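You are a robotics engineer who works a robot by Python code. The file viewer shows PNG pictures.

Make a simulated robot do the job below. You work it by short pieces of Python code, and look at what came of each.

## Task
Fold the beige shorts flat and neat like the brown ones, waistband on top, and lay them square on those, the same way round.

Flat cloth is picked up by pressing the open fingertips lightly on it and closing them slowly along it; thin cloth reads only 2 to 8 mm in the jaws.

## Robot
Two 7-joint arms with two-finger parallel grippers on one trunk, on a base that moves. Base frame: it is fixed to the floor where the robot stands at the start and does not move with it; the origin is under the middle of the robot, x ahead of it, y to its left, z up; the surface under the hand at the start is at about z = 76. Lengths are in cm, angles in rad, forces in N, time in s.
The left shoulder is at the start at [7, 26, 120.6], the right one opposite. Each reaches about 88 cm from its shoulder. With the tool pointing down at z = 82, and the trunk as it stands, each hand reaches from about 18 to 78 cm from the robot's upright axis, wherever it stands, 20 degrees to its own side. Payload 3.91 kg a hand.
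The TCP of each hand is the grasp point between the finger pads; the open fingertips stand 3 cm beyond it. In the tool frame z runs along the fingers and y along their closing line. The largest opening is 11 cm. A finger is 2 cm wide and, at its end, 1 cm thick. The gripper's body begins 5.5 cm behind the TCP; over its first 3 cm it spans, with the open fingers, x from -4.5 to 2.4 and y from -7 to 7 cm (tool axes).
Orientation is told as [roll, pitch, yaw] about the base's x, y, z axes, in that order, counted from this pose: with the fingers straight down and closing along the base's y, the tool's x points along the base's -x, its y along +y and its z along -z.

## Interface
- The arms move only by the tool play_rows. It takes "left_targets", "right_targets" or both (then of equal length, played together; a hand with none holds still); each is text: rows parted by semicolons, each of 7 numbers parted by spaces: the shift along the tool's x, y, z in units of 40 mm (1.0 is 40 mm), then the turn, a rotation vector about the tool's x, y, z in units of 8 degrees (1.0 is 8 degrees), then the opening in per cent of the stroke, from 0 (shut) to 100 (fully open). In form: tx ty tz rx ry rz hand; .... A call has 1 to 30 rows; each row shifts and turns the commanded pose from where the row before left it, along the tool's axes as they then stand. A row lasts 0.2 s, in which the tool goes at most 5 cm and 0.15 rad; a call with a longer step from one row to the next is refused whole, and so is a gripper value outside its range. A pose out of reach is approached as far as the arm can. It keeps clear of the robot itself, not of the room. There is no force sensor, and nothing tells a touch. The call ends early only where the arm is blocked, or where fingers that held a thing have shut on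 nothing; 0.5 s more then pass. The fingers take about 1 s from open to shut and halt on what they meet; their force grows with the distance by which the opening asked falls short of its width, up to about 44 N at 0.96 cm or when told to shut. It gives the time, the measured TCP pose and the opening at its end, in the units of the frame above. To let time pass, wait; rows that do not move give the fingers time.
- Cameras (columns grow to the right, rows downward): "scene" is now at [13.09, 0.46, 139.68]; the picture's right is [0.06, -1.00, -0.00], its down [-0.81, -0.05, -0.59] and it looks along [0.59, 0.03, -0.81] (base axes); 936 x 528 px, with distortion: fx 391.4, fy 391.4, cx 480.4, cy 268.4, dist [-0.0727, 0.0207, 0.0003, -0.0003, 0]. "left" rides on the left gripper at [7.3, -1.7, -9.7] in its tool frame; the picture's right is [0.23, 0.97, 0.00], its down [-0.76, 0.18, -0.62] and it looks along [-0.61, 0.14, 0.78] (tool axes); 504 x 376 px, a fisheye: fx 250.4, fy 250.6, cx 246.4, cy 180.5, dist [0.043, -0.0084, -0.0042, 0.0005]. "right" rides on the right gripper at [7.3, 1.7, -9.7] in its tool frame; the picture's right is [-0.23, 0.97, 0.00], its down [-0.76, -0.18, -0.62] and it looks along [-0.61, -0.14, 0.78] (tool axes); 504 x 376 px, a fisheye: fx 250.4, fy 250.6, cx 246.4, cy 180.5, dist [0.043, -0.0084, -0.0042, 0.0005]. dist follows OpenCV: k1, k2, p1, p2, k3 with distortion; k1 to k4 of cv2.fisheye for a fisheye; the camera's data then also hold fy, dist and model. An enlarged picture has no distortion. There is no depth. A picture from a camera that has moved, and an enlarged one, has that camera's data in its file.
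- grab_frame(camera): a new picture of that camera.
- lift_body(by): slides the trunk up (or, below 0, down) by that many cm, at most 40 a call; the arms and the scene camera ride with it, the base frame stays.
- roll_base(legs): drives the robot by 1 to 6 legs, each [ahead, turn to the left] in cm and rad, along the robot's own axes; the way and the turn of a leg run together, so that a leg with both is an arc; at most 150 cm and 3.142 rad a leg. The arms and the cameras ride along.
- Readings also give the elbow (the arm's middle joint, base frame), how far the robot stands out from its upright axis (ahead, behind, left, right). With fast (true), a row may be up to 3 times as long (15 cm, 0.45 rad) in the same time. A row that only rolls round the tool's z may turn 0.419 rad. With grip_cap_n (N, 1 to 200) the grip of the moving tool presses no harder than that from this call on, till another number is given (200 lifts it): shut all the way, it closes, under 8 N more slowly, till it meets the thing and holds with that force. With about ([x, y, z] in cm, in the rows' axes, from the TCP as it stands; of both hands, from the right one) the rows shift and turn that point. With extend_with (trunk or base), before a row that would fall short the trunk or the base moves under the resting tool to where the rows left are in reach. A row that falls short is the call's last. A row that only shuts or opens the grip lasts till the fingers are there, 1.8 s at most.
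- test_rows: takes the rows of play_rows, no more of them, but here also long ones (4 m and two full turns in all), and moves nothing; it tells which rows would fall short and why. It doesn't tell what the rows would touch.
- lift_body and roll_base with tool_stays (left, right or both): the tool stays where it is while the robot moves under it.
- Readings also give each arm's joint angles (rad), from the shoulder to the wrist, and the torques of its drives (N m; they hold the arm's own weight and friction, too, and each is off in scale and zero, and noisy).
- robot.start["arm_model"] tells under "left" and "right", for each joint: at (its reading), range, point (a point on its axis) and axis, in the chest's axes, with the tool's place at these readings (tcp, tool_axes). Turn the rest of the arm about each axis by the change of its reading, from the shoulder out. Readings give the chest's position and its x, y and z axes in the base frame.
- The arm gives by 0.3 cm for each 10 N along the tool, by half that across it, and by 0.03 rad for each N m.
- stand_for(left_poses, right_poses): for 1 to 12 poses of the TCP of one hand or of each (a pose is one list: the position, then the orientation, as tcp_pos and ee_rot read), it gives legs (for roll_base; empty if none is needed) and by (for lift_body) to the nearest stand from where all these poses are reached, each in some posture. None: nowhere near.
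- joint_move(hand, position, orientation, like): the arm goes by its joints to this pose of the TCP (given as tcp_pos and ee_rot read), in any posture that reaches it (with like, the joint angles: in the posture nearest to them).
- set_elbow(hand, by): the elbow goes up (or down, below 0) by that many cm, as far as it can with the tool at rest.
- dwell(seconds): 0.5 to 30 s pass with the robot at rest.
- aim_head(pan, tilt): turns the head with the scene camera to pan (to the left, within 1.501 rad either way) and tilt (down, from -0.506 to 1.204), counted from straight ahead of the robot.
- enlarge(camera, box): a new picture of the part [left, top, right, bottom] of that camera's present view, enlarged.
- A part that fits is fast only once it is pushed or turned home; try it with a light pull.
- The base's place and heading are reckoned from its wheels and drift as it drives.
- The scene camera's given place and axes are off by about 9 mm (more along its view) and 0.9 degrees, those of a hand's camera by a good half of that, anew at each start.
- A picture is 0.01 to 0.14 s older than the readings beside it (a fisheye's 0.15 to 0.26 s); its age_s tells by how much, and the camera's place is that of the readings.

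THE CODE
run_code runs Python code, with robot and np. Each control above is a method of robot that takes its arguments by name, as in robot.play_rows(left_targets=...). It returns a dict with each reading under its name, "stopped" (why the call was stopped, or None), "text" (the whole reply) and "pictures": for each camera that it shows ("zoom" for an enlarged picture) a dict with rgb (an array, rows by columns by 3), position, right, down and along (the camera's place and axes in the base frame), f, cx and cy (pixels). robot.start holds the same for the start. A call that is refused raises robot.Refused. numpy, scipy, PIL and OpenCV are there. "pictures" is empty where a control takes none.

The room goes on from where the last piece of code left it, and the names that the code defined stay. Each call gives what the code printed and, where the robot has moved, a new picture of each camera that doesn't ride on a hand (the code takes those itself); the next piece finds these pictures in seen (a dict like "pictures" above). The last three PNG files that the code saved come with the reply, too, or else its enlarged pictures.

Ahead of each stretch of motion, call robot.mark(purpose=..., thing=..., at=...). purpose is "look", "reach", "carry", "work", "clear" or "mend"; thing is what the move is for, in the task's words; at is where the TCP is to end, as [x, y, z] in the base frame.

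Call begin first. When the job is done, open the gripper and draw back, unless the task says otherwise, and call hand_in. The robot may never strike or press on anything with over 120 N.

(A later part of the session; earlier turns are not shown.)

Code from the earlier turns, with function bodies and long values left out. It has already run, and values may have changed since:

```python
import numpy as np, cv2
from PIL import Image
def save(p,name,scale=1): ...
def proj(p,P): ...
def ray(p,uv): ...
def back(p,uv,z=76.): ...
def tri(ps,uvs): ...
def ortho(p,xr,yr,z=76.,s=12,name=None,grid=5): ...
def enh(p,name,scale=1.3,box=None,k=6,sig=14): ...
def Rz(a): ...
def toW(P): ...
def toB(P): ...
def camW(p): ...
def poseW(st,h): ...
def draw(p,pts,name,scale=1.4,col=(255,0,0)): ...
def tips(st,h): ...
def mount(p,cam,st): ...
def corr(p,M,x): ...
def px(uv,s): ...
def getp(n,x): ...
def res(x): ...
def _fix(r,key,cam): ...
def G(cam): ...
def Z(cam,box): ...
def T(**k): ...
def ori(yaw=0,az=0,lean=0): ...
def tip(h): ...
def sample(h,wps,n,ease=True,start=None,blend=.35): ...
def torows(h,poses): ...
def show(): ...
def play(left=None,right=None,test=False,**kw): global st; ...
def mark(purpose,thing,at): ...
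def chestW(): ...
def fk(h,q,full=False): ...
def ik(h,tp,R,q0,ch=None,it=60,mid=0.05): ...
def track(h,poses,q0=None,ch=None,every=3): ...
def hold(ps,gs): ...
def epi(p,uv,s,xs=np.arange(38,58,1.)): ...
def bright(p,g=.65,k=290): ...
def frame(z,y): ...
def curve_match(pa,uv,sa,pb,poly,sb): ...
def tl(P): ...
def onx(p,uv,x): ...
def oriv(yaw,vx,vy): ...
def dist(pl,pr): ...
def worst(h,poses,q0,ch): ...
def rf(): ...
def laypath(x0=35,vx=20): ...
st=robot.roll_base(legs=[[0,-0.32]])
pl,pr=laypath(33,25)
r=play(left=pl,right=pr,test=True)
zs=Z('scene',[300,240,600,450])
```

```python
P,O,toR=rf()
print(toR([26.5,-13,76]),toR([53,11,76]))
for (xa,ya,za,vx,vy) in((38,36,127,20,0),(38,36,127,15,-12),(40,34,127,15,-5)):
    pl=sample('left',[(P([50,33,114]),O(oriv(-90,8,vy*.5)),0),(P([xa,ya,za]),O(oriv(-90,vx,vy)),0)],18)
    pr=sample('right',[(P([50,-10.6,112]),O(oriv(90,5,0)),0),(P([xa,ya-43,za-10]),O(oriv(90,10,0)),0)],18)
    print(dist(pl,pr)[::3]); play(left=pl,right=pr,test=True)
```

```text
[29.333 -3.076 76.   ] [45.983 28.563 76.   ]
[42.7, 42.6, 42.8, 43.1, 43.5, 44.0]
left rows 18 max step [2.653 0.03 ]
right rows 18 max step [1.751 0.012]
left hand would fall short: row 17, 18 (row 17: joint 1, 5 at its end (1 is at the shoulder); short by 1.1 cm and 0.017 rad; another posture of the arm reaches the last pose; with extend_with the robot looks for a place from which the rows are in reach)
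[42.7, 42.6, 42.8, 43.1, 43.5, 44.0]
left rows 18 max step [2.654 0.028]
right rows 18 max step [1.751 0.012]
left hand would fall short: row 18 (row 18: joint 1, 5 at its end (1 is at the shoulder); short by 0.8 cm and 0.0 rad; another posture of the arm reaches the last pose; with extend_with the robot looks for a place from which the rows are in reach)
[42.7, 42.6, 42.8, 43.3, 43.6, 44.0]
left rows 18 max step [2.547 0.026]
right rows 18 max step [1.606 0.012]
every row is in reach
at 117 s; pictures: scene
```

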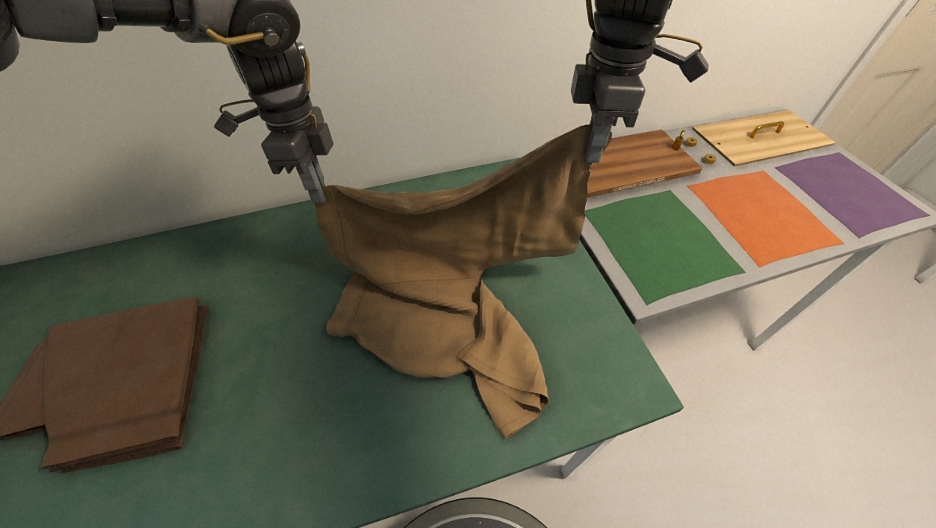

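```python
mark('mend','beige shorts, lower leg',pl[-1][0]+[0,0,3])
play(left=pl,right=pr)
save(bright(Z('scene',[120,100,660,470]),.8,285),'a.png',1.5)
Image.fromarray(np.hstack([bright(G('left'),.8,285)['rgb'],bright(G('right'),.8,285)['rgb']])).resize((1512,564)).save('c.png')
```

```text
left tip [ 49.32  18.03 127.09] z [ 0.21 -0.16 -0.96] y [ 0.91 -0.32  0.25] w 0.3 q [2.932, 0.808, -2.18, 2.035, -1.431, 0.784, 1.089] tq [9.36, -10.85, 4.64, -7.65, 0.47, -0.24, -0.16]
right tip [ 34.39 -22.16 117.06] z [ 0.16 -0.06 -0.99] y [-0.92  0.34 -0.17] w 0.27 q [2.466, 0.276, -1.73, 2.136, -1.208, 0.604, 1.922] tq [10.0, 3.41, 4.91, -5.28, -0.33, -0.2, -0.09]
t 121.3 chest [ -0.   -0.  120.6] stopped None
at 122 s; pictures: scene, a.png, c.png
```

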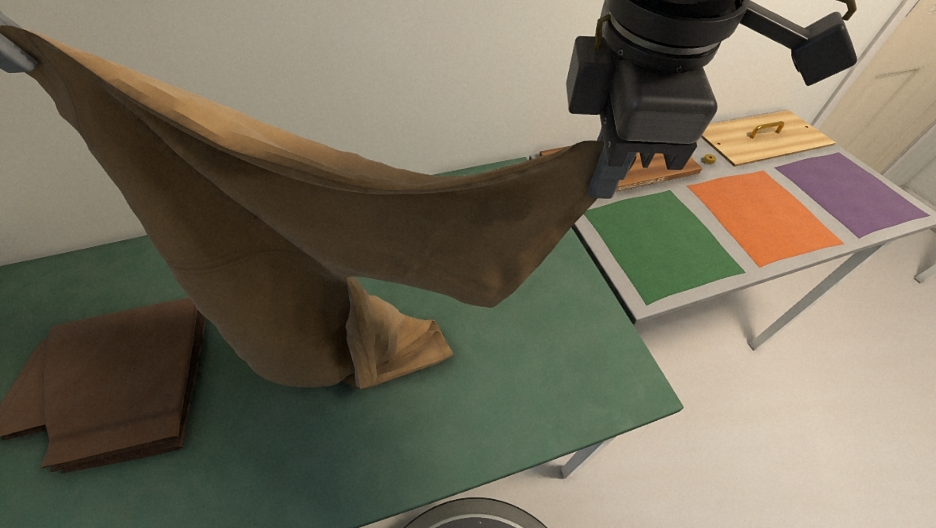

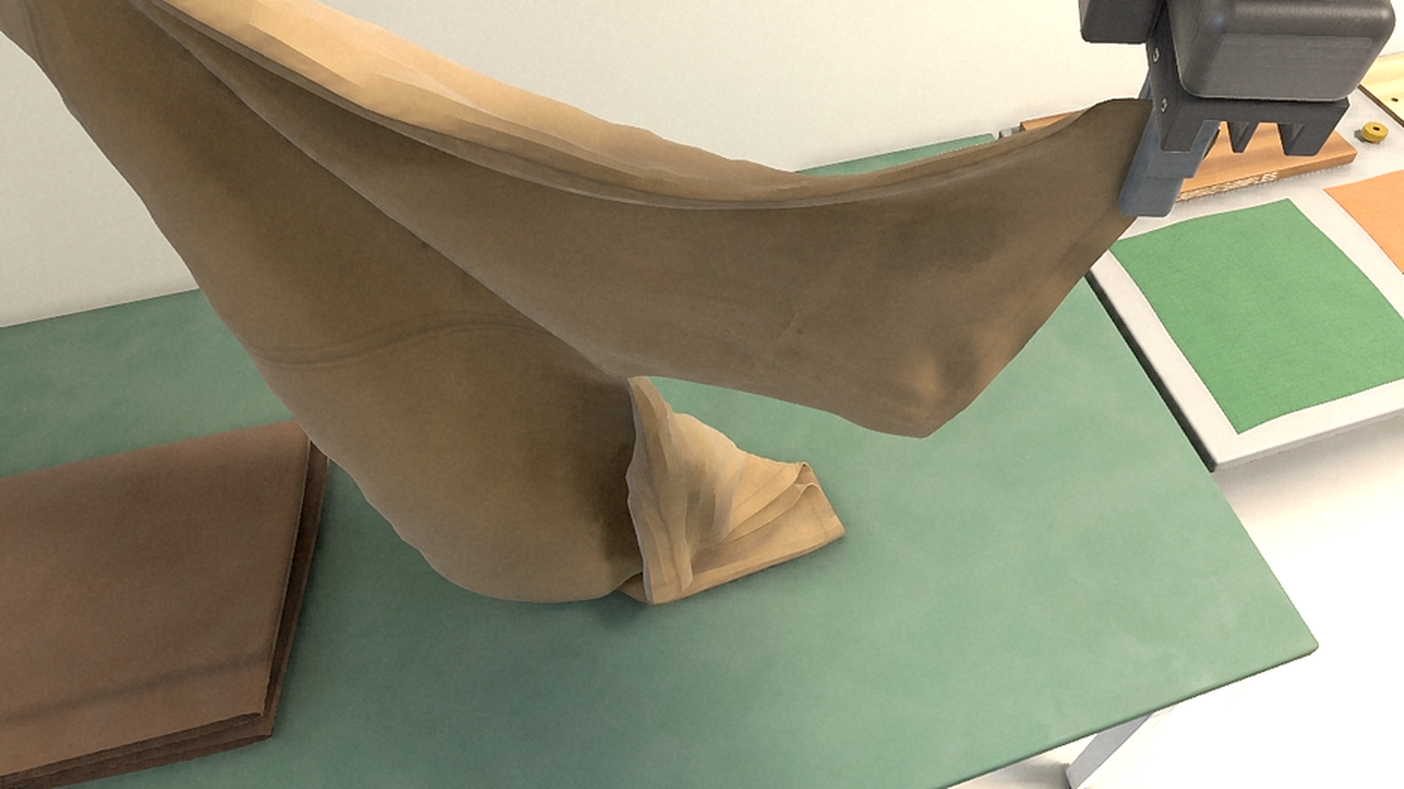

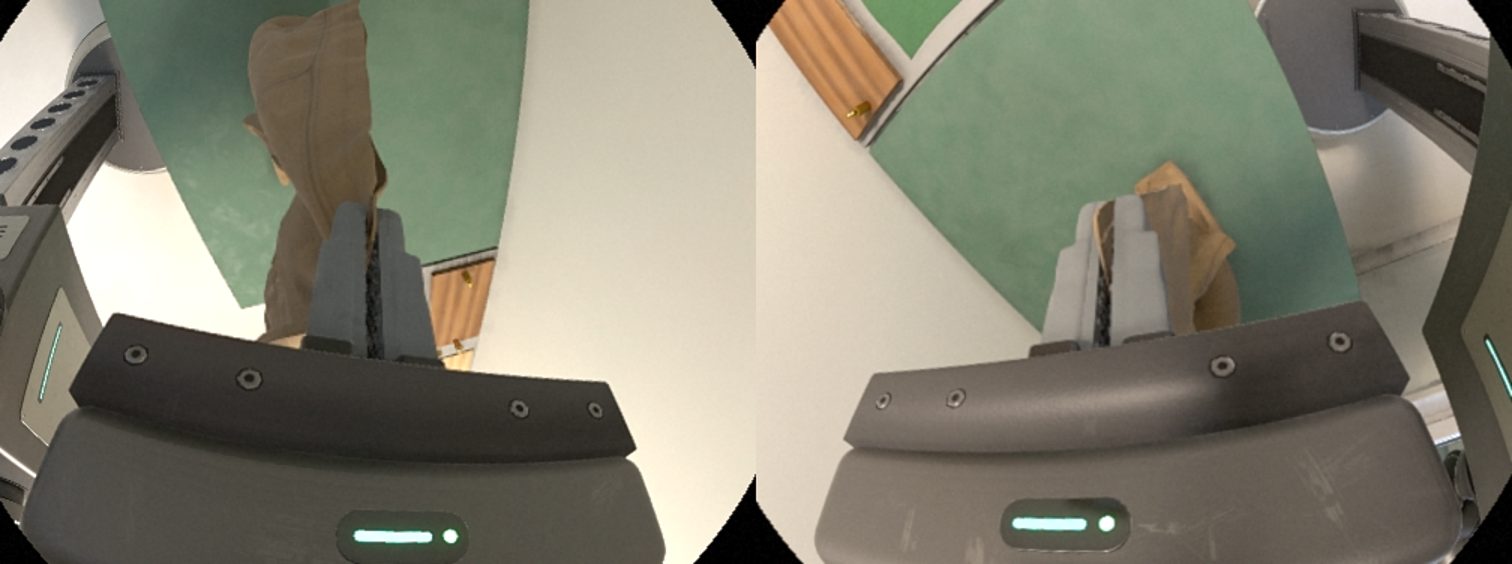

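```python
show()
zs=Z('scene',[290,250,480,410]); save(bright(zs,.75,290),'a.png',1.5)
zr=Z('right',[235,85,345,225]); save(bright(zr,.75,290),'b.png',2)
zl=Z('left',[140,0,280,150]); save(bright(zl,.75,290),'c.png',2)
```

```text
left tip [ 49.32  18.03 127.09] z [ 0.21 -0.16 -0.96] y [ 0.91 -0.32  0.25] w 0.3 q [2.932, 0.808, -2.18, 2.035, -1.431, 0.784, 1.089] tq [9.36, -10.85, 4.64, -7.65, 0.47, -0.24, -0.16]
right tip [ 34.39 -22.16 117.06] z [ 0.16 -0.06 -0.99] y [-0.92  0.34 -0.17] w 0.27 q [2.466, 0.276, -1.73, 2.136, -1.208, 0.604, 1.922] tq [10.0, 3.41, 4.91, -5.28, -0.33, -0.2, -0.09]
t 121.3 chest [ -0.   -0.  120.6] stopped None
at 125 s; pictures: a.png, b.png, c.png
```

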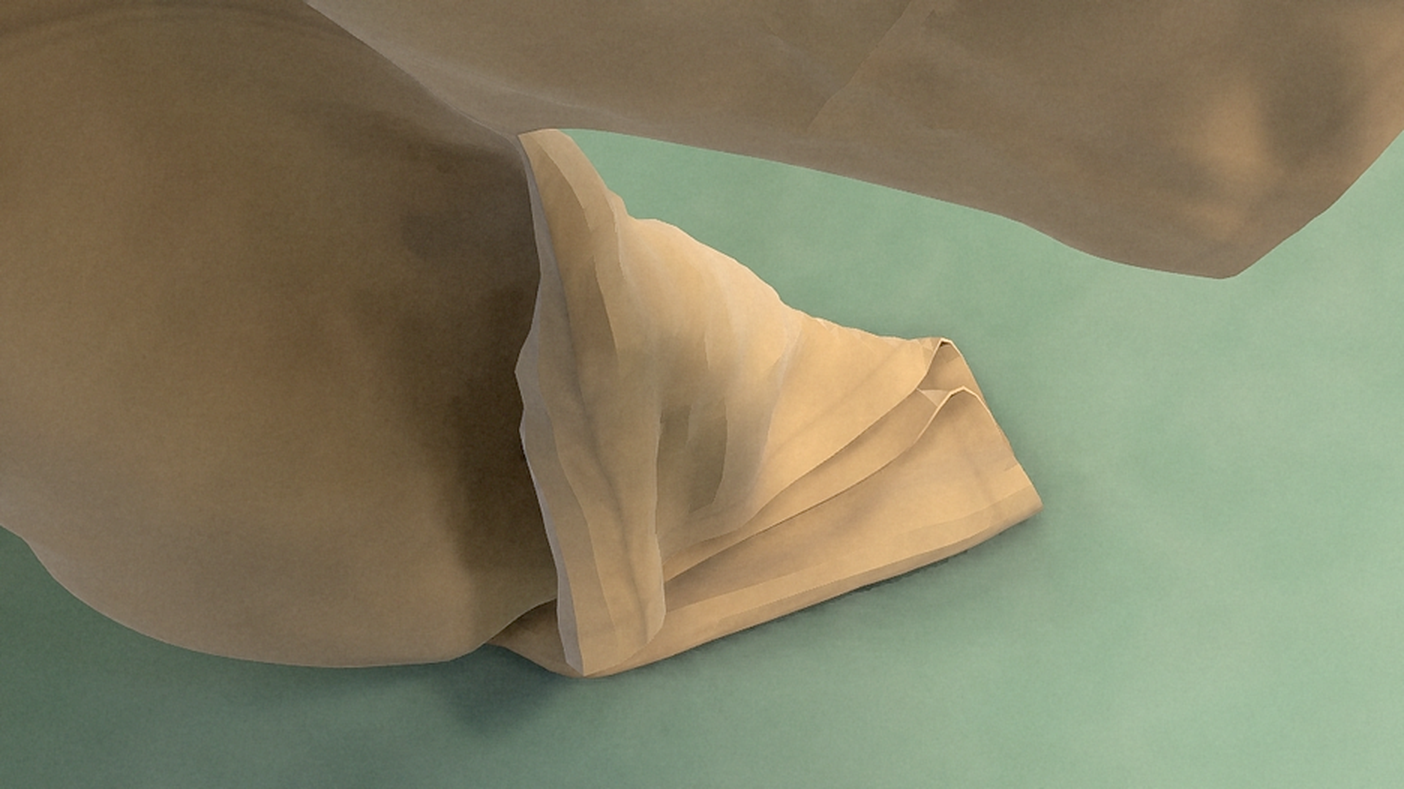

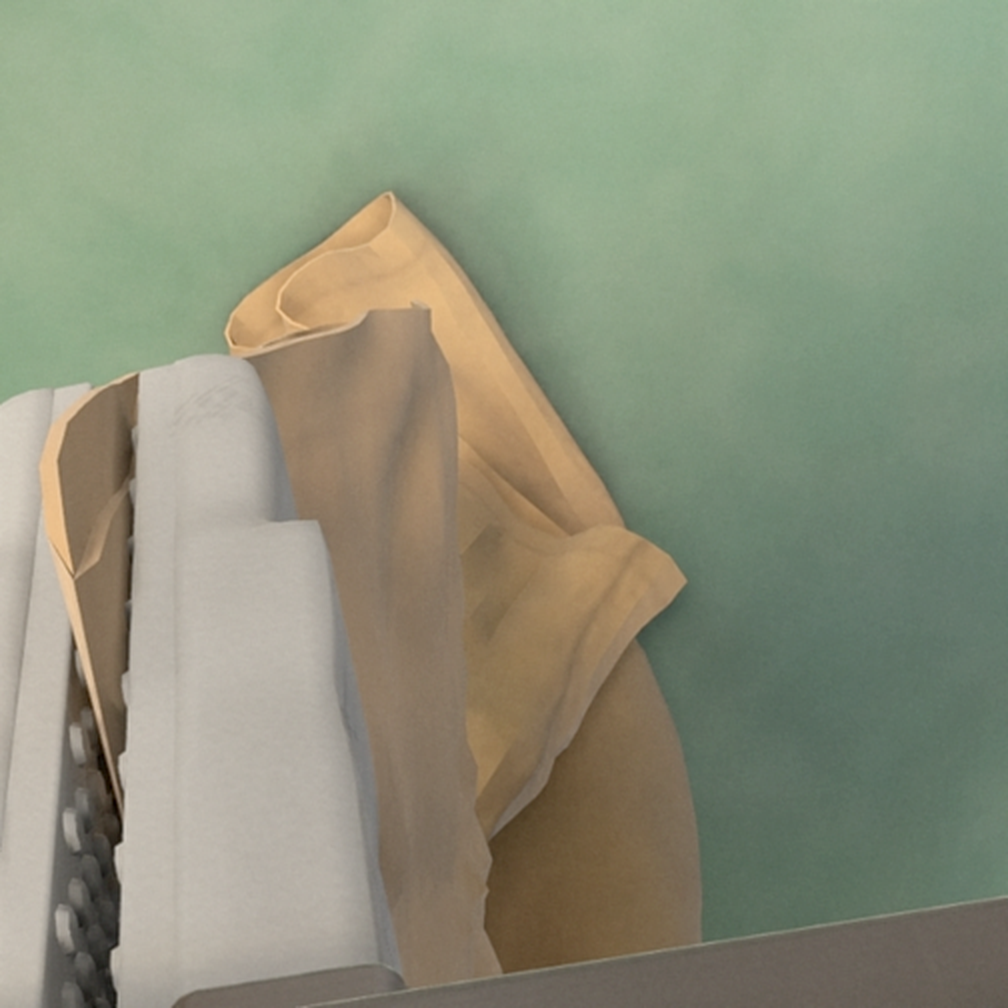

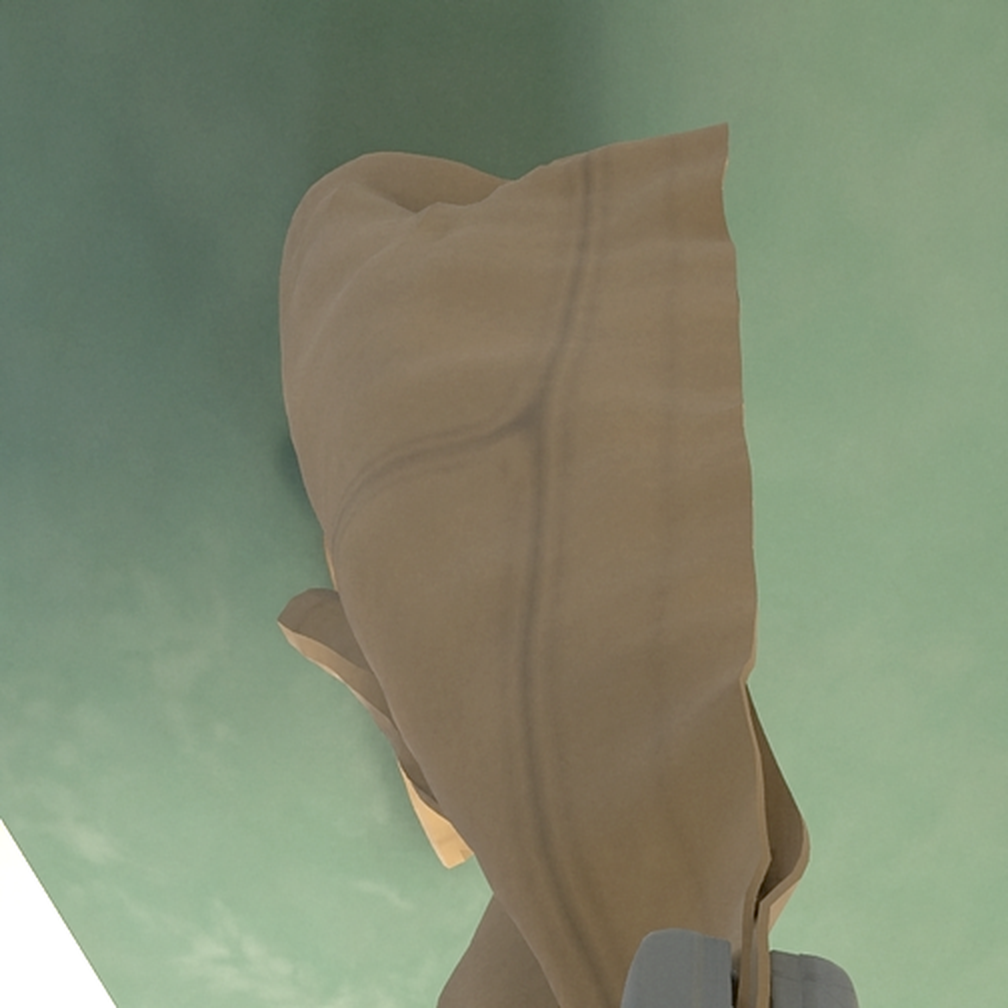

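```python
P,O,toR=rf()
def lift1(x0,vx):
    pl=sample('left',[(P([52,24,132]),O(oriv(-90,22,-8)),0),(P([x0,13.2,134]),O(oriv(-90,vx,-8)),0)],16)
    pr=sample('right',[(P([52,-19.5,133]),O(oriv(90,22,3)),0),(P([x0,-30,142]),O(oriv(90,vx,3)),0)],16)
    return pl,pr
def lay2(sl=None,sr=None,P=lambda p:np.array(p,float),O=lambda R:R,n=26,le=30):
    pl=sample('left',[(P([64,23.5,117]),O(oriv(-90,28,-3)),0,18),(P([62,24,106]),O(oriv(-90,25,0)),0,10),(P([40,24,81.5]),O(oriv(-90,30,0)),0,28),(P([36,24,78]),O(oriv(-90,le+10,0)),0,12)],n,start=sl)
    pr=sample('right',[(P([64,-19.7,126]),O(oriv(90,28,-3)),0,18),(P([62,-19,116]),O(oriv(90,25,-5)),0,10),(P([38,-19,90.5]),O(oriv(90,25,-8)),0,28),(P([25.7,-19,78]),O(oriv(90,le,-8)),0,12)],n,start=sr)
    return pl,pr
for x0,vx in((70,38),(68,32)):
    pl,pr=lift1(x0,vx); print(dist(pl,pr)[::2]); play(left=pl,right=pr,test=True)
    l2,r2=lay2(pl[-1],pr[-1],P,O,n=14); print(dist(l2,r2)); play(left=pl+l2,right=pr+r2,test=True)
```

```text
[43.9, 43.4, 42.7, 42.3, 42.5, 42.9, 43.5, 43.8]
left rows 16 max step [2.795 0.038]
right rows 16 max step [3.429 0.043]
every row is in reach
[44.0, 44.0, 44.0, 44.1, 44.1, 44.1, 44.1, 44.1, 44.0, 44.0, 43.7, 43.7, 44.0, 44.2]
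left rows 30 max step [7.324 0.067]
right rows 30 max step [8.383 0.07 ]
left hand would fall short: row 27, 28, 29, 30 (row 27: joint 3, 4, 5 at its end (1 is at the shoulder); short by 0.7 cm and 0.017 rad; another posture of the arm reaches the last pose; with extend_with the robot looks for a place from which the rows are in reach)
right hand would fall short: row 26, 27, 28, 29, 30 (row 26: joint 3, 4 at its end (1 is at the shoulder); short by 1.5 cm and 0.0 rad; the last pose is in reach with the trunk moved by 5.0 cm; with extend_with the robot looks for a place from which the rows are in reach)
[43.9, 43.4, 42.8, 42.4, 42.5, 42.9, 43.4, 43.8]
left rows 16 max step [2.684 0.025]
right rows 16 max step [3.312 0.032]
right hand would fall short: row 15, 16 (row 15: joint 3 at its end (1 is at the shoulder); short by 1.3 cm and 0.017 rad; another posture of the arm reaches the last pose; with extend_with the robot looks for a place from which the rows are in reach)
[44.0, 44.0, 44.0, 44.1, 44.1, 44.1, 44.1, 44.1, 44.0, 44.0, 43.7, 43.7, 44.0, 44.2]
left rows 30 max step [7.324 0.067]
right rows 30 max step [8.383 0.043]
left hand would fall short: row 27, 28, 29, 30 (row 27: joint 3, 4, 5 at its end (1 is at the shoulder); short by 0.6 cm and 0.017 rad; another posture of the arm reaches the last pose; with extend_with the robot looks for a place from which the rows are in reach)
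right hand would fall short: row 15, 16, 26, 27, 28, 29, 30 (row 15: joint 3 at its end (1 is at the shoulder); short by 1.3 cm and 0.017 rad; the last pose is in reach with the trunk moved by 5.0 cm; with extend_with the robot looks for a place from which the rows are in reach)
at 125 s; pictures: scene
```

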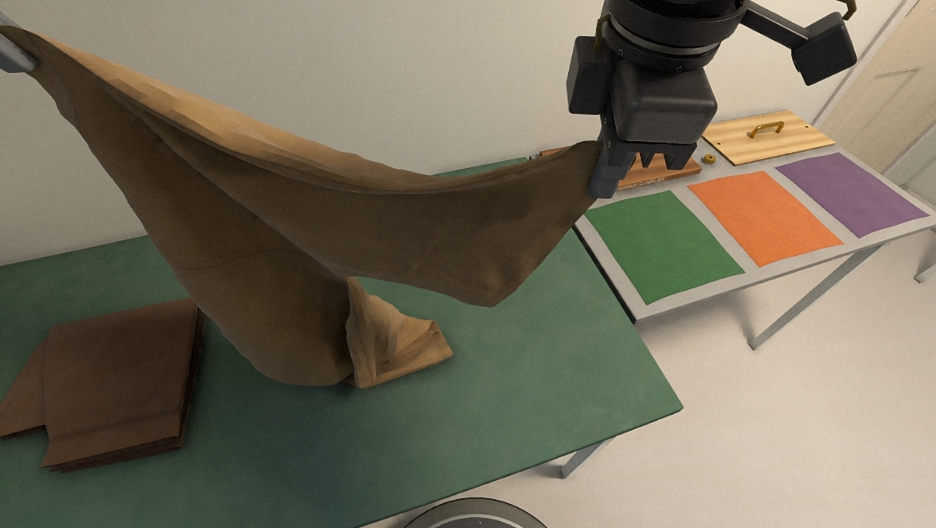

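```python
def lay2(sl=None,sr=None,P=lambda p:np.array(p,float),O=lambda R:R,n=26,ll=20,lr=10,dx=0,vl=0,vr=0):
    pl=sample('left',[(P([64,23.5,117]),O(oriv(-90,25,-3)),0,18),(P([62,24,106]),O(oriv(-90,18,0)),0,10),(P([40+dx,24,81.5]),O(oriv(-90,ll,vl)),0,28),(P([36+dx,24,78]),O(oriv(-90,ll,vl)),0,12)],n,start=sl)
    pr=sample('right',[(P([64,-19.7,126]),O(oriv(90,25,0)),0,18),(P([62,-19,116]),O(oriv(90,18,0)),0,10),(P([38+dx,-19,90.5]),O(oriv(90,lr,vr)),0,28),(P([25.7+dx,-19,78]),O(oriv(90,lr,vr)),0,12)],n,start=sr)
    return pl,pr
pl,pr=lift1(70,38)
pl=pl[3::4]; pr=pr[3::4]
for ll,lr,dx,vl,vr in((25,15,1,0,0),(15,5,1,0,0),(30,20,1,-15,15),(20,10,1,-10,10)):
    l2,r2=lay2(pl[-1],pr[-1],P,O,n=24,ll=ll,lr=lr,dx=dx,vl=vl,vr=vr); print(ll,lr,dx,vl,vr)
    r=robot.test_rows(left_targets=torows('left',pl+l2)[0],right_targets=torows('right',pr+r2)[0]); print(r['text'][:420])
```

```text
25 15 1 0 0
right hand would fall short: row 24, 25, 26, 27, 28 (row 24: joint 3, 4 at its end (1 is at the shoulder); short by 4.6 cm and 0.0 rad; the last pose is in reach with the trunk moved by 5.0 cm; with extend_with the robot looks for a place from which the rows are in reach)
15 5 1 0 0
right hand would fall short: row 26, 27, 28 (row 26: joint 3, 4 at its end (1 is at the shoulder); short by 1.2 cm and 0.0 rad; the last pose is in reach with the trunk moved by 5.0 cm; with extend_with the robot looks for a place from which the rows are in reach)
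30 20 1 -15 15
right hand would fall short: row 23, 24, 25, 26, 27, 28 (row 23: joint 3, 4 at its end (1 is at the shoulder); short by 4.4 cm and 0.017 rad; the last pose is in reach with the trunk moved by 5.0 cm; with extend_with the robot looks for a place from which the rows are in reach)
20 10 1 -10 10
right hand would fall short: row 24, 25, 26, 27, 28 (row 24: joint 3, 4 at its end (1 is at the shoulder); short by 1.2 cm and 0.0 rad; the last pose is in reach with the trunk moved by 5.0 cm; with extend_with the robot looks for a place from which the rows are in reach)
at 125 s; pictures: scene
```

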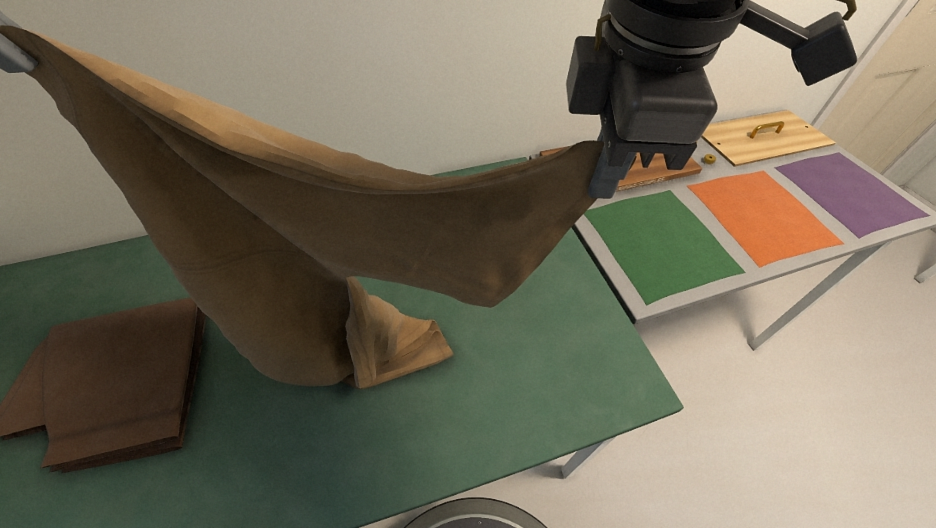

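```python
c0,Rch=chestW()
def lift2(x0,vx,sl=None,sr=None,n=16):
    pl=sample('left',[(P([x0,13.2,135]),O(oriv(-90,vx,-8)),0)],n,start=sl)
    pr=sample('right',[(P([x0,-30,143]),O(oriv(90,vx,3)),0)],n,start=sr)
    return pl,pr
for dz in(8,12,16):
    ch=(c0+[0,0,dz],Rch); up=np.array([0,0,dz])
    sl=(tip('left')[0]+up,tip('left')[1],0); sr=(tip('right')[0]+up,tip('right')[1],0)
    pl,pr=lift2(71,30,sl,sr,10)
    for ll,lr in((35,30),(30,20)):
        l2,r2=lay2(pl[-1],pr[-1],P,O,n=20,ll=ll,lr=lr,dx=1)
        print(dz,ll,lr,worst('left',pl+l2,st['left_joint angles'],ch),worst('right',pr+r2,st['right_joint angles'],ch))
    for h,p,yw in(('right',[70,-20,76.3],90),('left',[68,24,76.3],-90)):
        print(' pick',h,[round(ik(h,P(p),O(oriv(yw,v,0)),[1.5,.2,-2,1,-1.1,0,1.4],ch,it=80)[1],1) for v in(0,10,20)])
```

```text
8 35 30 (array([ 1.273,  0.388, -2.521,  2.202, -0.798, -1.408,  1.652]), np.float64(0.0), 26) (array([ 1.145,  0.093, -2.536,  2.243, -1.436, -1.298,  2.485]), np.float64(5.5), 29)
8 30 20 (array([ 1.097,  0.676, -2.13 ,  2.207, -0.735, -1.296,  1.15 ]), np.float64(0.0), 29) (array([ 1.207,  0.006, -2.536,  2.317, -1.436, -1.124,  2.583]), np.float64(1.7), 29)
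 pick right [np.float64(3.9), np.float64(0.0), np.float64(0.0)]
 pick left [np.float64(1.4), np.float64(0.0), np.float64(0.0)]
12 35 30 (array([ 0.914,  0.638, -2.465,  2.056,  1.001, -1.263, -0.275]), np.float64(0.0), 25) (array([ 1.294, -0.277, -2.536,  2.284, -1.436, -0.855,  2.972]), np.float64(11.3), 29)
12 30 20 (array([ 1.044,  0.689, -2.309,  2.089,  0.008, -1.252,  0.539]), np.float64(0.0), 29) (array([ 1.1  ,  0.03 , -2.536,  2.19 , -1.436, -1.188,  2.514]), np.float64(0.3), 29)
 pick right [np.float64(5.5), np.float64(1.4), np.float64(0.0)]
 pick left [np.float64(3.4), np.float64(0.0), np.float64(0.0)]
16 35 30 (array([ 0.896,  0.608, -2.457,  1.923,  0.763, -1.206, -0.013]), np.float64(0.0), 26) (array([ 0.73 ,  0.391, -2.084,  2.011, -1.326, -1.575,  1.798]), np.float64(10.8), 27)
16 30 20 (array([ 0.929,  0.673, -2.284,  1.956,  0.203, -1.182,  0.351]), np.float64(0.0), 28) (array([ 0.956,  0.325, -2.297,  2.057, -1.051, -1.276,  1.741]), np.float64(0.0), 27)
 pick right [np.float64(7.2), np.float64(3.3), np.float64(0.1)]
 pick left [np.float64(5.1), np.float64(1.2), np.float64(0.0)]
at 125 s; pictures: none, as the robot has not moved
```

```python
mark('mend','beige shorts',P([71,13,138]))
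st=robot.lift_body(by=8); show()
pl,pr=lift2(71,32,n=16)
l2,r2=lay2(pl[-1],pr[-1],P,O,n=24,ll=25,lr=12,dx=1.5)
r=robot.test_rows(left_targets=torows('left',pl[3::4]+l2)[0],right_targets=torows('right',pr[3::4]+r2)[0]); print(r['text'][:600])
r=play(left=pl,right=pr,test=True); print(dist(pl,pr))
if 'every row' in r['text']: play(left=pl,right=pr)
```

```text
left tip [ 49.46  17.99 134.99] z [ 0.2  -0.16 -0.97] y [ 0.91 -0.32  0.25] w 0.3 q [2.93, 0.806, -2.182, 2.033, -1.429, 0.784, 1.087] tq [10.6, -11.24, 5.0, -8.08, 0.24, -0.03, -0.07]
right tip [ 34.52 -22.11 124.93] z [ 0.16 -0.06 -0.99] y [-0.93  0.34 -0.17] w 0.27 q [2.468, 0.272, -1.737, 2.135, -1.203, 0.604, 1.922] tq [10.41, 3.72, 5.25, -5.31, -0.52, -0.12, -0.1]
t 126.5 chest [  0.1  -0.  128.5] stopped None
every row is in reach
left rows 16 max step [2.792 0.024]
right rows 16 max step [3.133 0.03 ]
every row is in reach
[43.9, 43.8, 43.6, 43.4, 43.2, 43.1, 43.0, 43.0, 43.0, 43.1, 43.2, 43.4, 43.6, 43.7, 43.9, 43.9]
left tip [ 70.99 -12.08 135.4 ] z [ 0.45 -0.31 -0.84] y [ 0.81 -0.26  0.53] w 0.3 q [2.384, 0.159, -2.171, 1.148, -1.014, 0.517, 1.112] tq [22.59, 0.79, 4.32, -8.26, 0.53, -0.51, -0.17]
right tip [ 56.37 -52.55 143.17] z [ 0.51 -0.14 -0.85] y [-0.79  0.3  -0.53] w 0.27 q [2.457, 0.208, -2.431, 0.789, -1.166, 0.81, 0.623] tq [15.45, -0.48, 1.9, -6.17, 1.2, -0.42, -0.02]
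t 131.0 chest [  0.   -0.1 128.6] stopped None
at 131 s; pictures: scene
```

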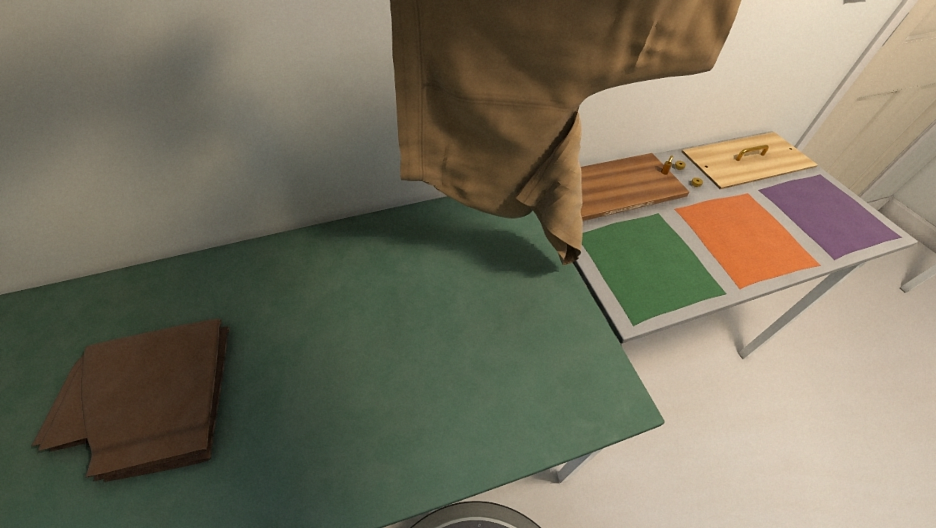

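```python
mark('mend','beige shorts',[71,11,138])
st=robot.roll_base(legs=[[0,0.32]]); show(); print(st['robot x, y, heading'])
```

```text
left tip [ 71.28  10.49 135.4 ] z [ 0.53 -0.15 -0.84] y [0.85 0.01 0.53] w 0.3 q [2.384, 0.152, -2.173, 1.14, -1.021, 0.518, 1.112] tq [21.98, 1.5, 4.16, -7.96, 0.63, -0.47, -0.09]
right tip [ 69.91 -32.5  143.16] z [ 0.53  0.03 -0.85] y [-0.85  0.04 -0.53] w 0.27 q [2.456, 0.209, -2.433, 0.784, -1.162, 0.817, 0.618] tq [15.43, 0.07, 1.91, -6.16, 1.32, -0.42, -0.11]
t 133.2 chest [  0.   -0.  128.6] stopped None
[15.5, 16.11, -0.415]
at 133 s; pictures: scene
```

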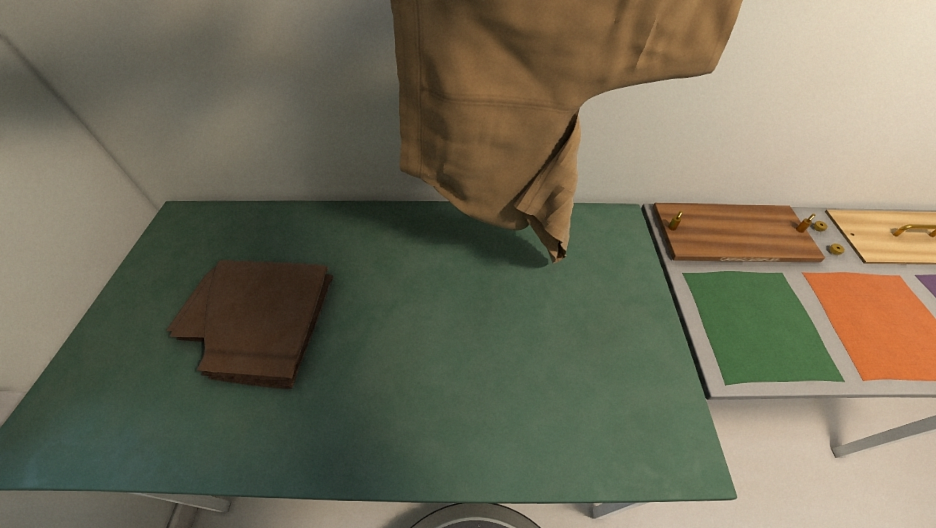

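```python
pl=sample('left',[([65,21.5,118],oriv(-90,25,-3),0,19),([62,22.5,106],oriv(-90,18,0),0,11),([42,22.5,84],oriv(-90,25,0),0,28)],25)
pr=sample('right',[([65,-21.7,127],oriv(90,25,0),0,19),([62,-20.5,116],oriv(90,18,0),0,11),([41,-20.5,93.5],oriv(90,12,0),0,28)],25)
print(dist(pl,pr)[::2]); r=play(left=pl,right=pr,test=True)
if 'every row' in r['text']:
    mark('work','beige shorts',[38,22.5,81])
    play(left=pl,right=pr)
    save(bright(Z('scene',[280,220,720,480]),.8,285),'a.png',1.5)
```

```text
[43.7, 43.8, 43.9, 44.0, 44.1, 44.1, 44.1, 44.1, 44.1, 44.1, 44.1, 44.1, 44.0]
left rows 25 max step [2.932 0.032]
right rows 25 max step [2.873 0.029]
every row is in reach
left tip [42.02 22.47 83.99] z [ 0.42 -0.   -0.91] y [0.91 0.   0.42] w 0.3 q [1.412, 0.536, -2.183, 2.267, -1.164, -0.963, 1.731] tq [16.82, 1.17, 4.37, 1.23, -0.14, -0.2, -0.3]
right tip [ 40.96 -20.46  93.55] z [ 0.21 -0.   -0.98] y [-0.98  0.   -0.21] w 0.27 q [1.815, 0.372, -2.217, 2.327, -1.052, -0.398, 1.806] tq [13.42, 1.16, 5.45, 0.03, -0.23, -0.19, -0.06]
t 143.1 chest [  0.   -0.1 128.6] stopped None
at 143 s; pictures: scene, a.png
```

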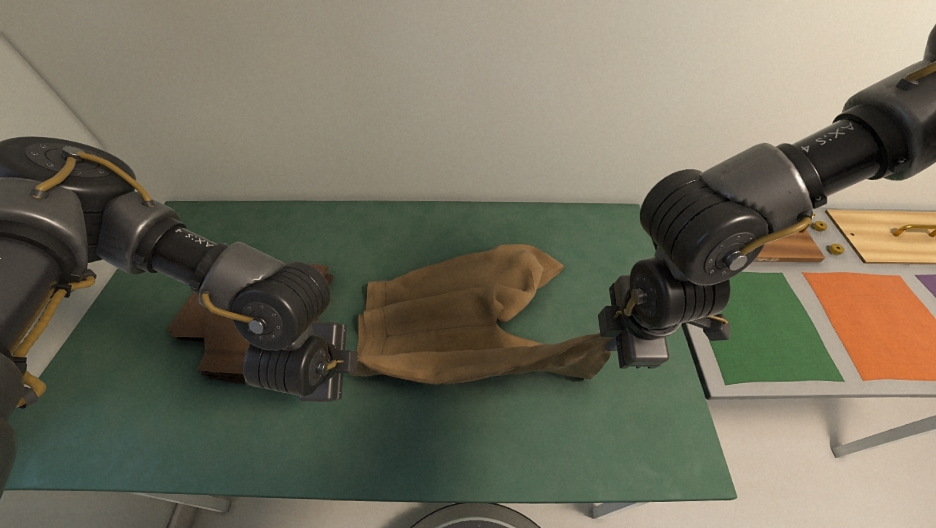

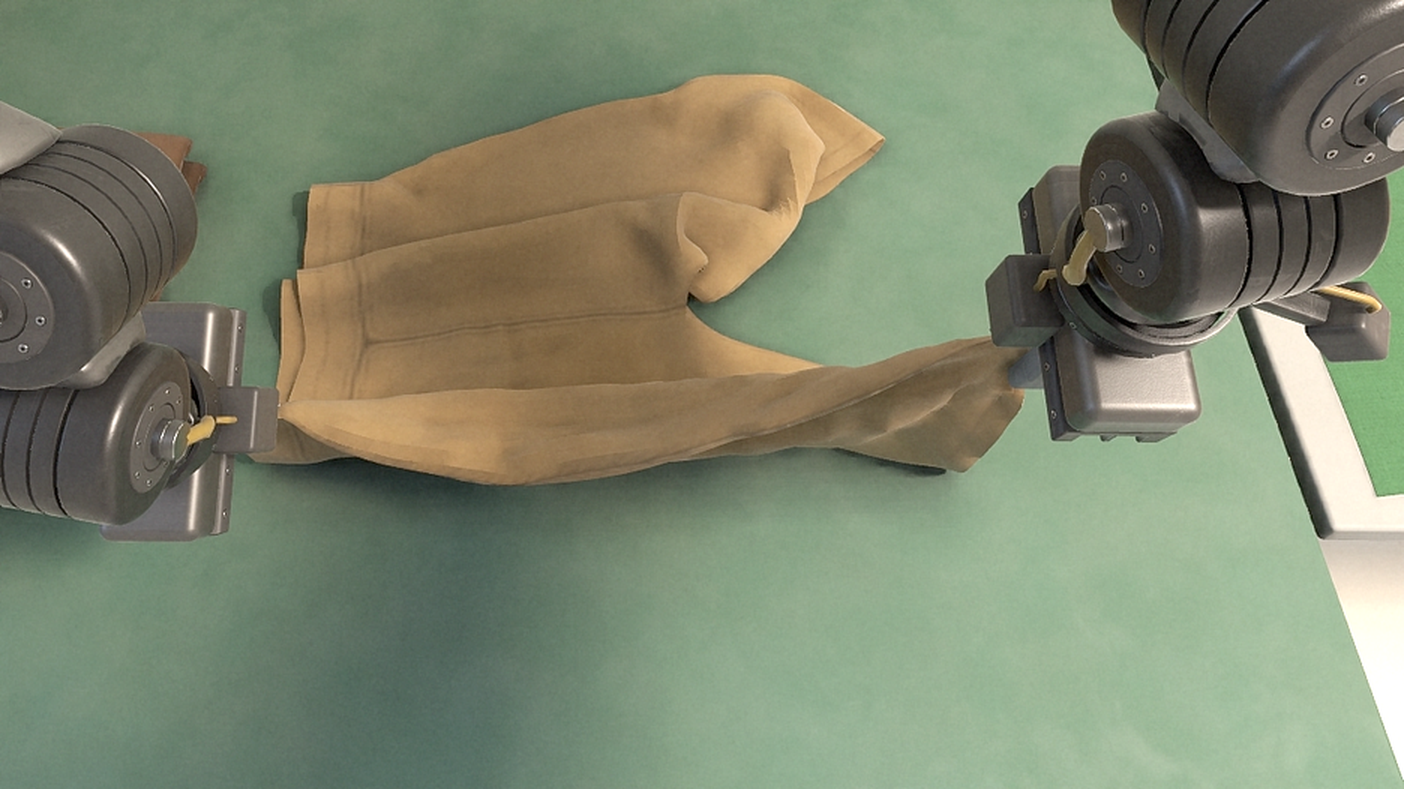

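```python
zs=Z('scene',[340,230,640,410]); ortho(bright(zs,.8,285),(30,78),(-30,30),z=76.6,s=18,name='a.png')
zr=Z('right',[150,0,370,200]); save(bright(zr,.8,285),'b.png',2)
zl=Z('left',[140,0,360,200]); save(bright(zl,.8,285),'c.png',2)
```

```text
at 143 s; pictures: a.png, b.png, c.png
```

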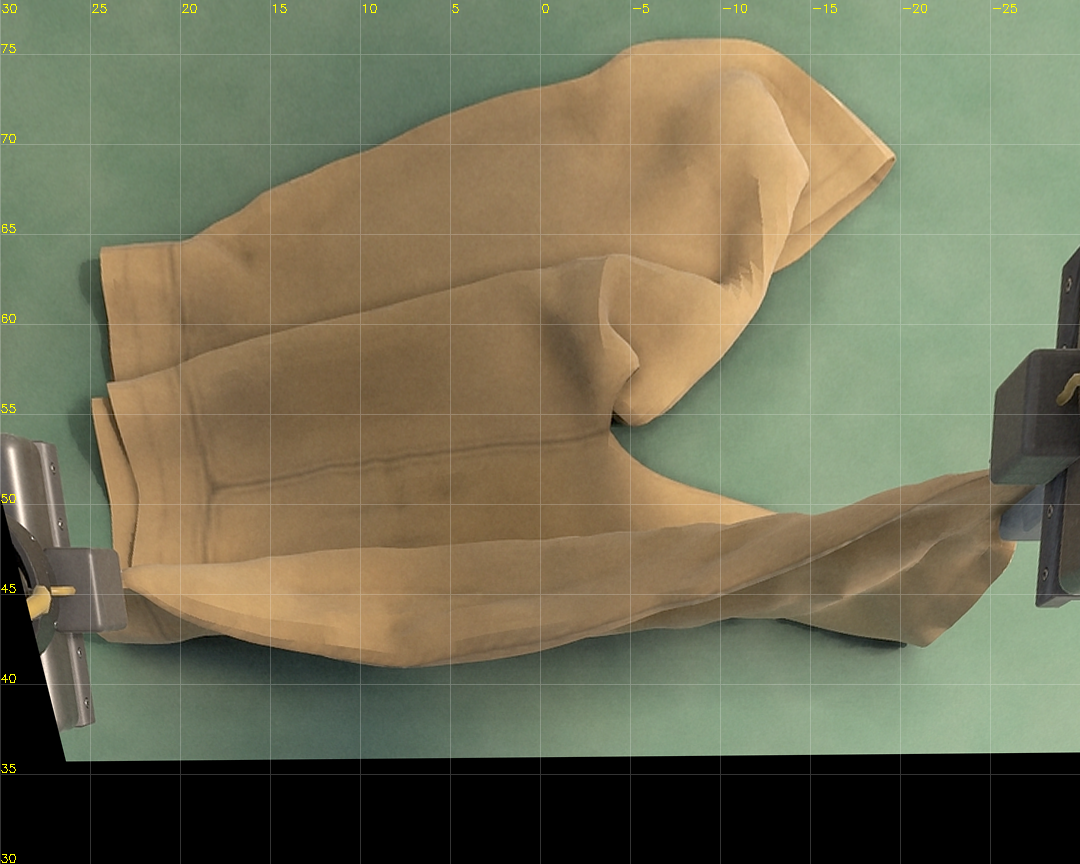

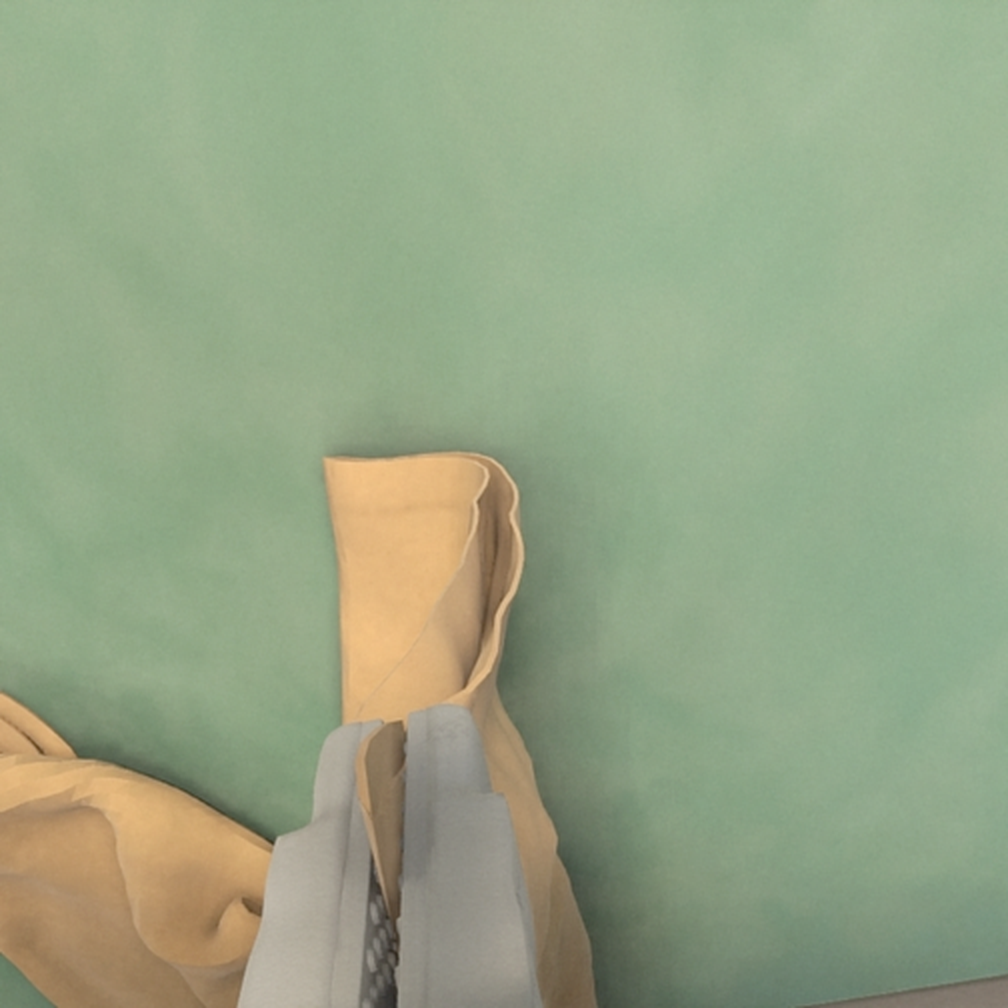

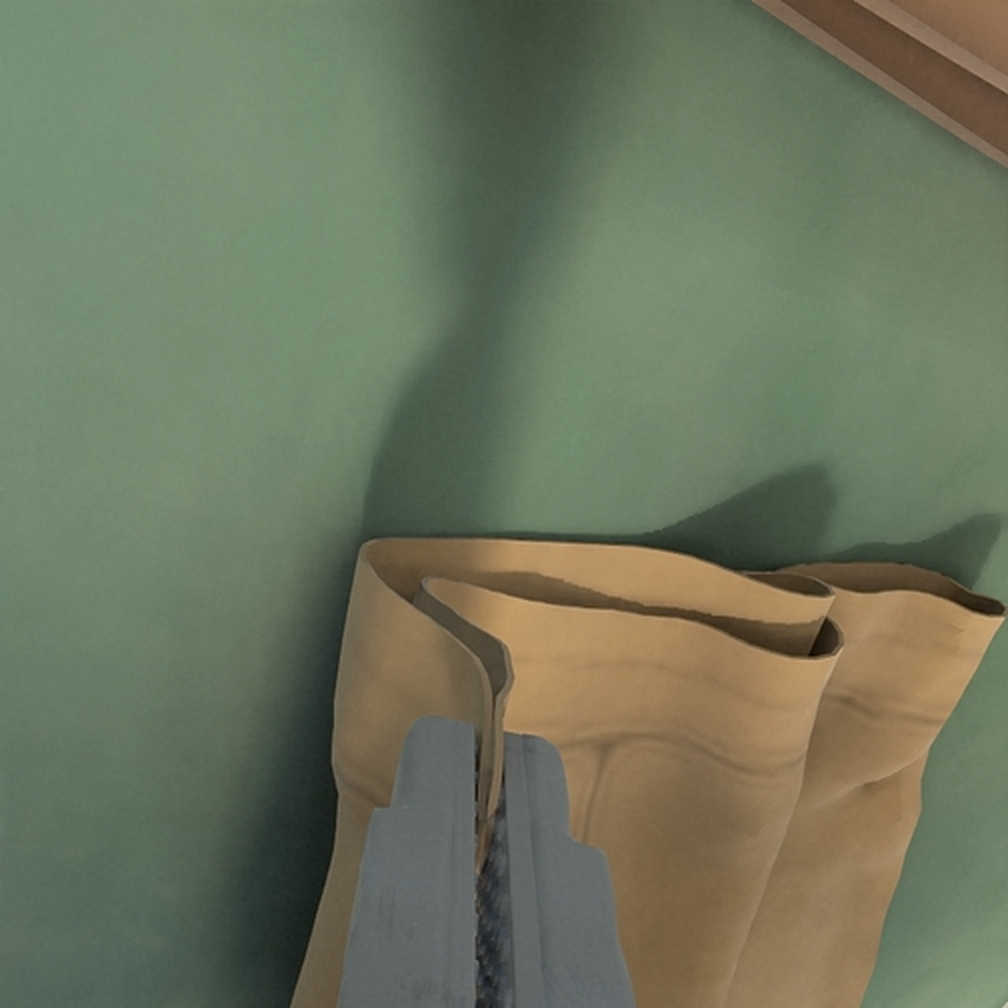

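```python
pl=sample('left',[([36,22.5,80],oriv(-90,27,0),0,1),([34,22.5,77.6],oriv(-90,28,0),0,1)],11)
pr=sample('right',[([33,-21.2,85],oriv(90,12,0),0,1),([27.5,-21.3,77.5],oriv(90,12,0),0,1)],11)
print(dist(pl,pr))
def rel(ps,yaw,vx):
    p,R,_=ps[-1]
    return ps+[(p,R,18),(p+[-.3,0,.2],R,32)]+sample('x',[(p+[-1,0,4],R,36),(p+[2,0,10],oriv(yaw,vx,0),36)],6,start=(p+[-.3,0,.2],R,32))
pl=rel(pl,-90,15); pr=rel(pr,90,3)
r=play(left=pl,right=pr,test=True)
```

```text
[44.0, 44.0, 44.0, 44.0, 44.0, 44.0, 44.1, 44.1, 44.2, 44.2, 44.3]
left rows 19 max step [2.836 0.089]
right rows 19 max step [2.753 0.062]
left hand would fall short: row 10, 14, 15 (row 10: joint 3, 5 at its end (1 is at the shoulder); short by 0.5 cm and 0.017 rad; another posture of the arm reaches the last pose; with extend_with the robot looks for a place from which the rows are in reach)
at 143 s; pictures: scene
```

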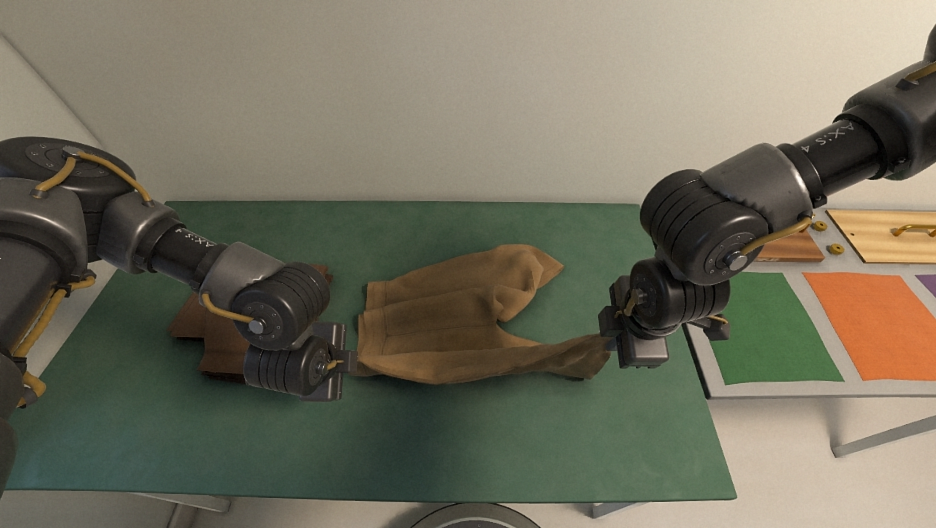

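```python
pl=sample('left',[([36,22.5,80],oriv(-90,22,-3),0,1),([34,22.5,77.6],oriv(-90,20,-5),0,1)],11)
pr=sample('right',[([33,-21.2,85],oriv(90,12,0),0,1),([27.5,-21.3,77.5],oriv(90,12,0),0,1)],11)
r=play(left=rel(pl,-90,8),right=rel(pr,90,3),test=True)
if 'every row' in r['text']:
    play(left=pl,right=pr)
    zs=Z('scene',[300,230,680,500]); ortho(bright(zs,.8,285),(20,78),(-30,30),z=76.4,s=17,name='a.png')
    Image.fromarray(np.hstack([bright(G('left'),.8,285)['rgb'],bright(G('right'),.8,285)['rgb']])).resize((1512,564)).save('c.png')
```

```text
left rows 19 max step [2.805 0.089]
right rows 19 max step [2.753 0.062]
every row is in reach
left tip [34.08 22.55 77.54] z [ 0.35 -0.08 -0.93] y [0.94 0.02 0.35] w 0.3 q [1.098, 0.737, -2.115, 2.251, -0.733, -1.124, 1.171] tq [12.97, 3.11, 4.35, 2.79, 0.39, -0.01, -0.26]
right tip [ 27.53 -21.41  77.55] z [ 0.2   0.   -0.98] y [-0.98 -0.   -0.2 ] w 0.27 q [1.234, 0.304, -2.335, 2.299, -1.187, -0.995, 1.962] tq [10.72, 2.23, 3.6, 3.2, -0.12, -0.09, -0.1]
t 146.0 chest [  0.   -0.1 128.6] stopped None
at 146 s; pictures: scene, a.png, c.png
```

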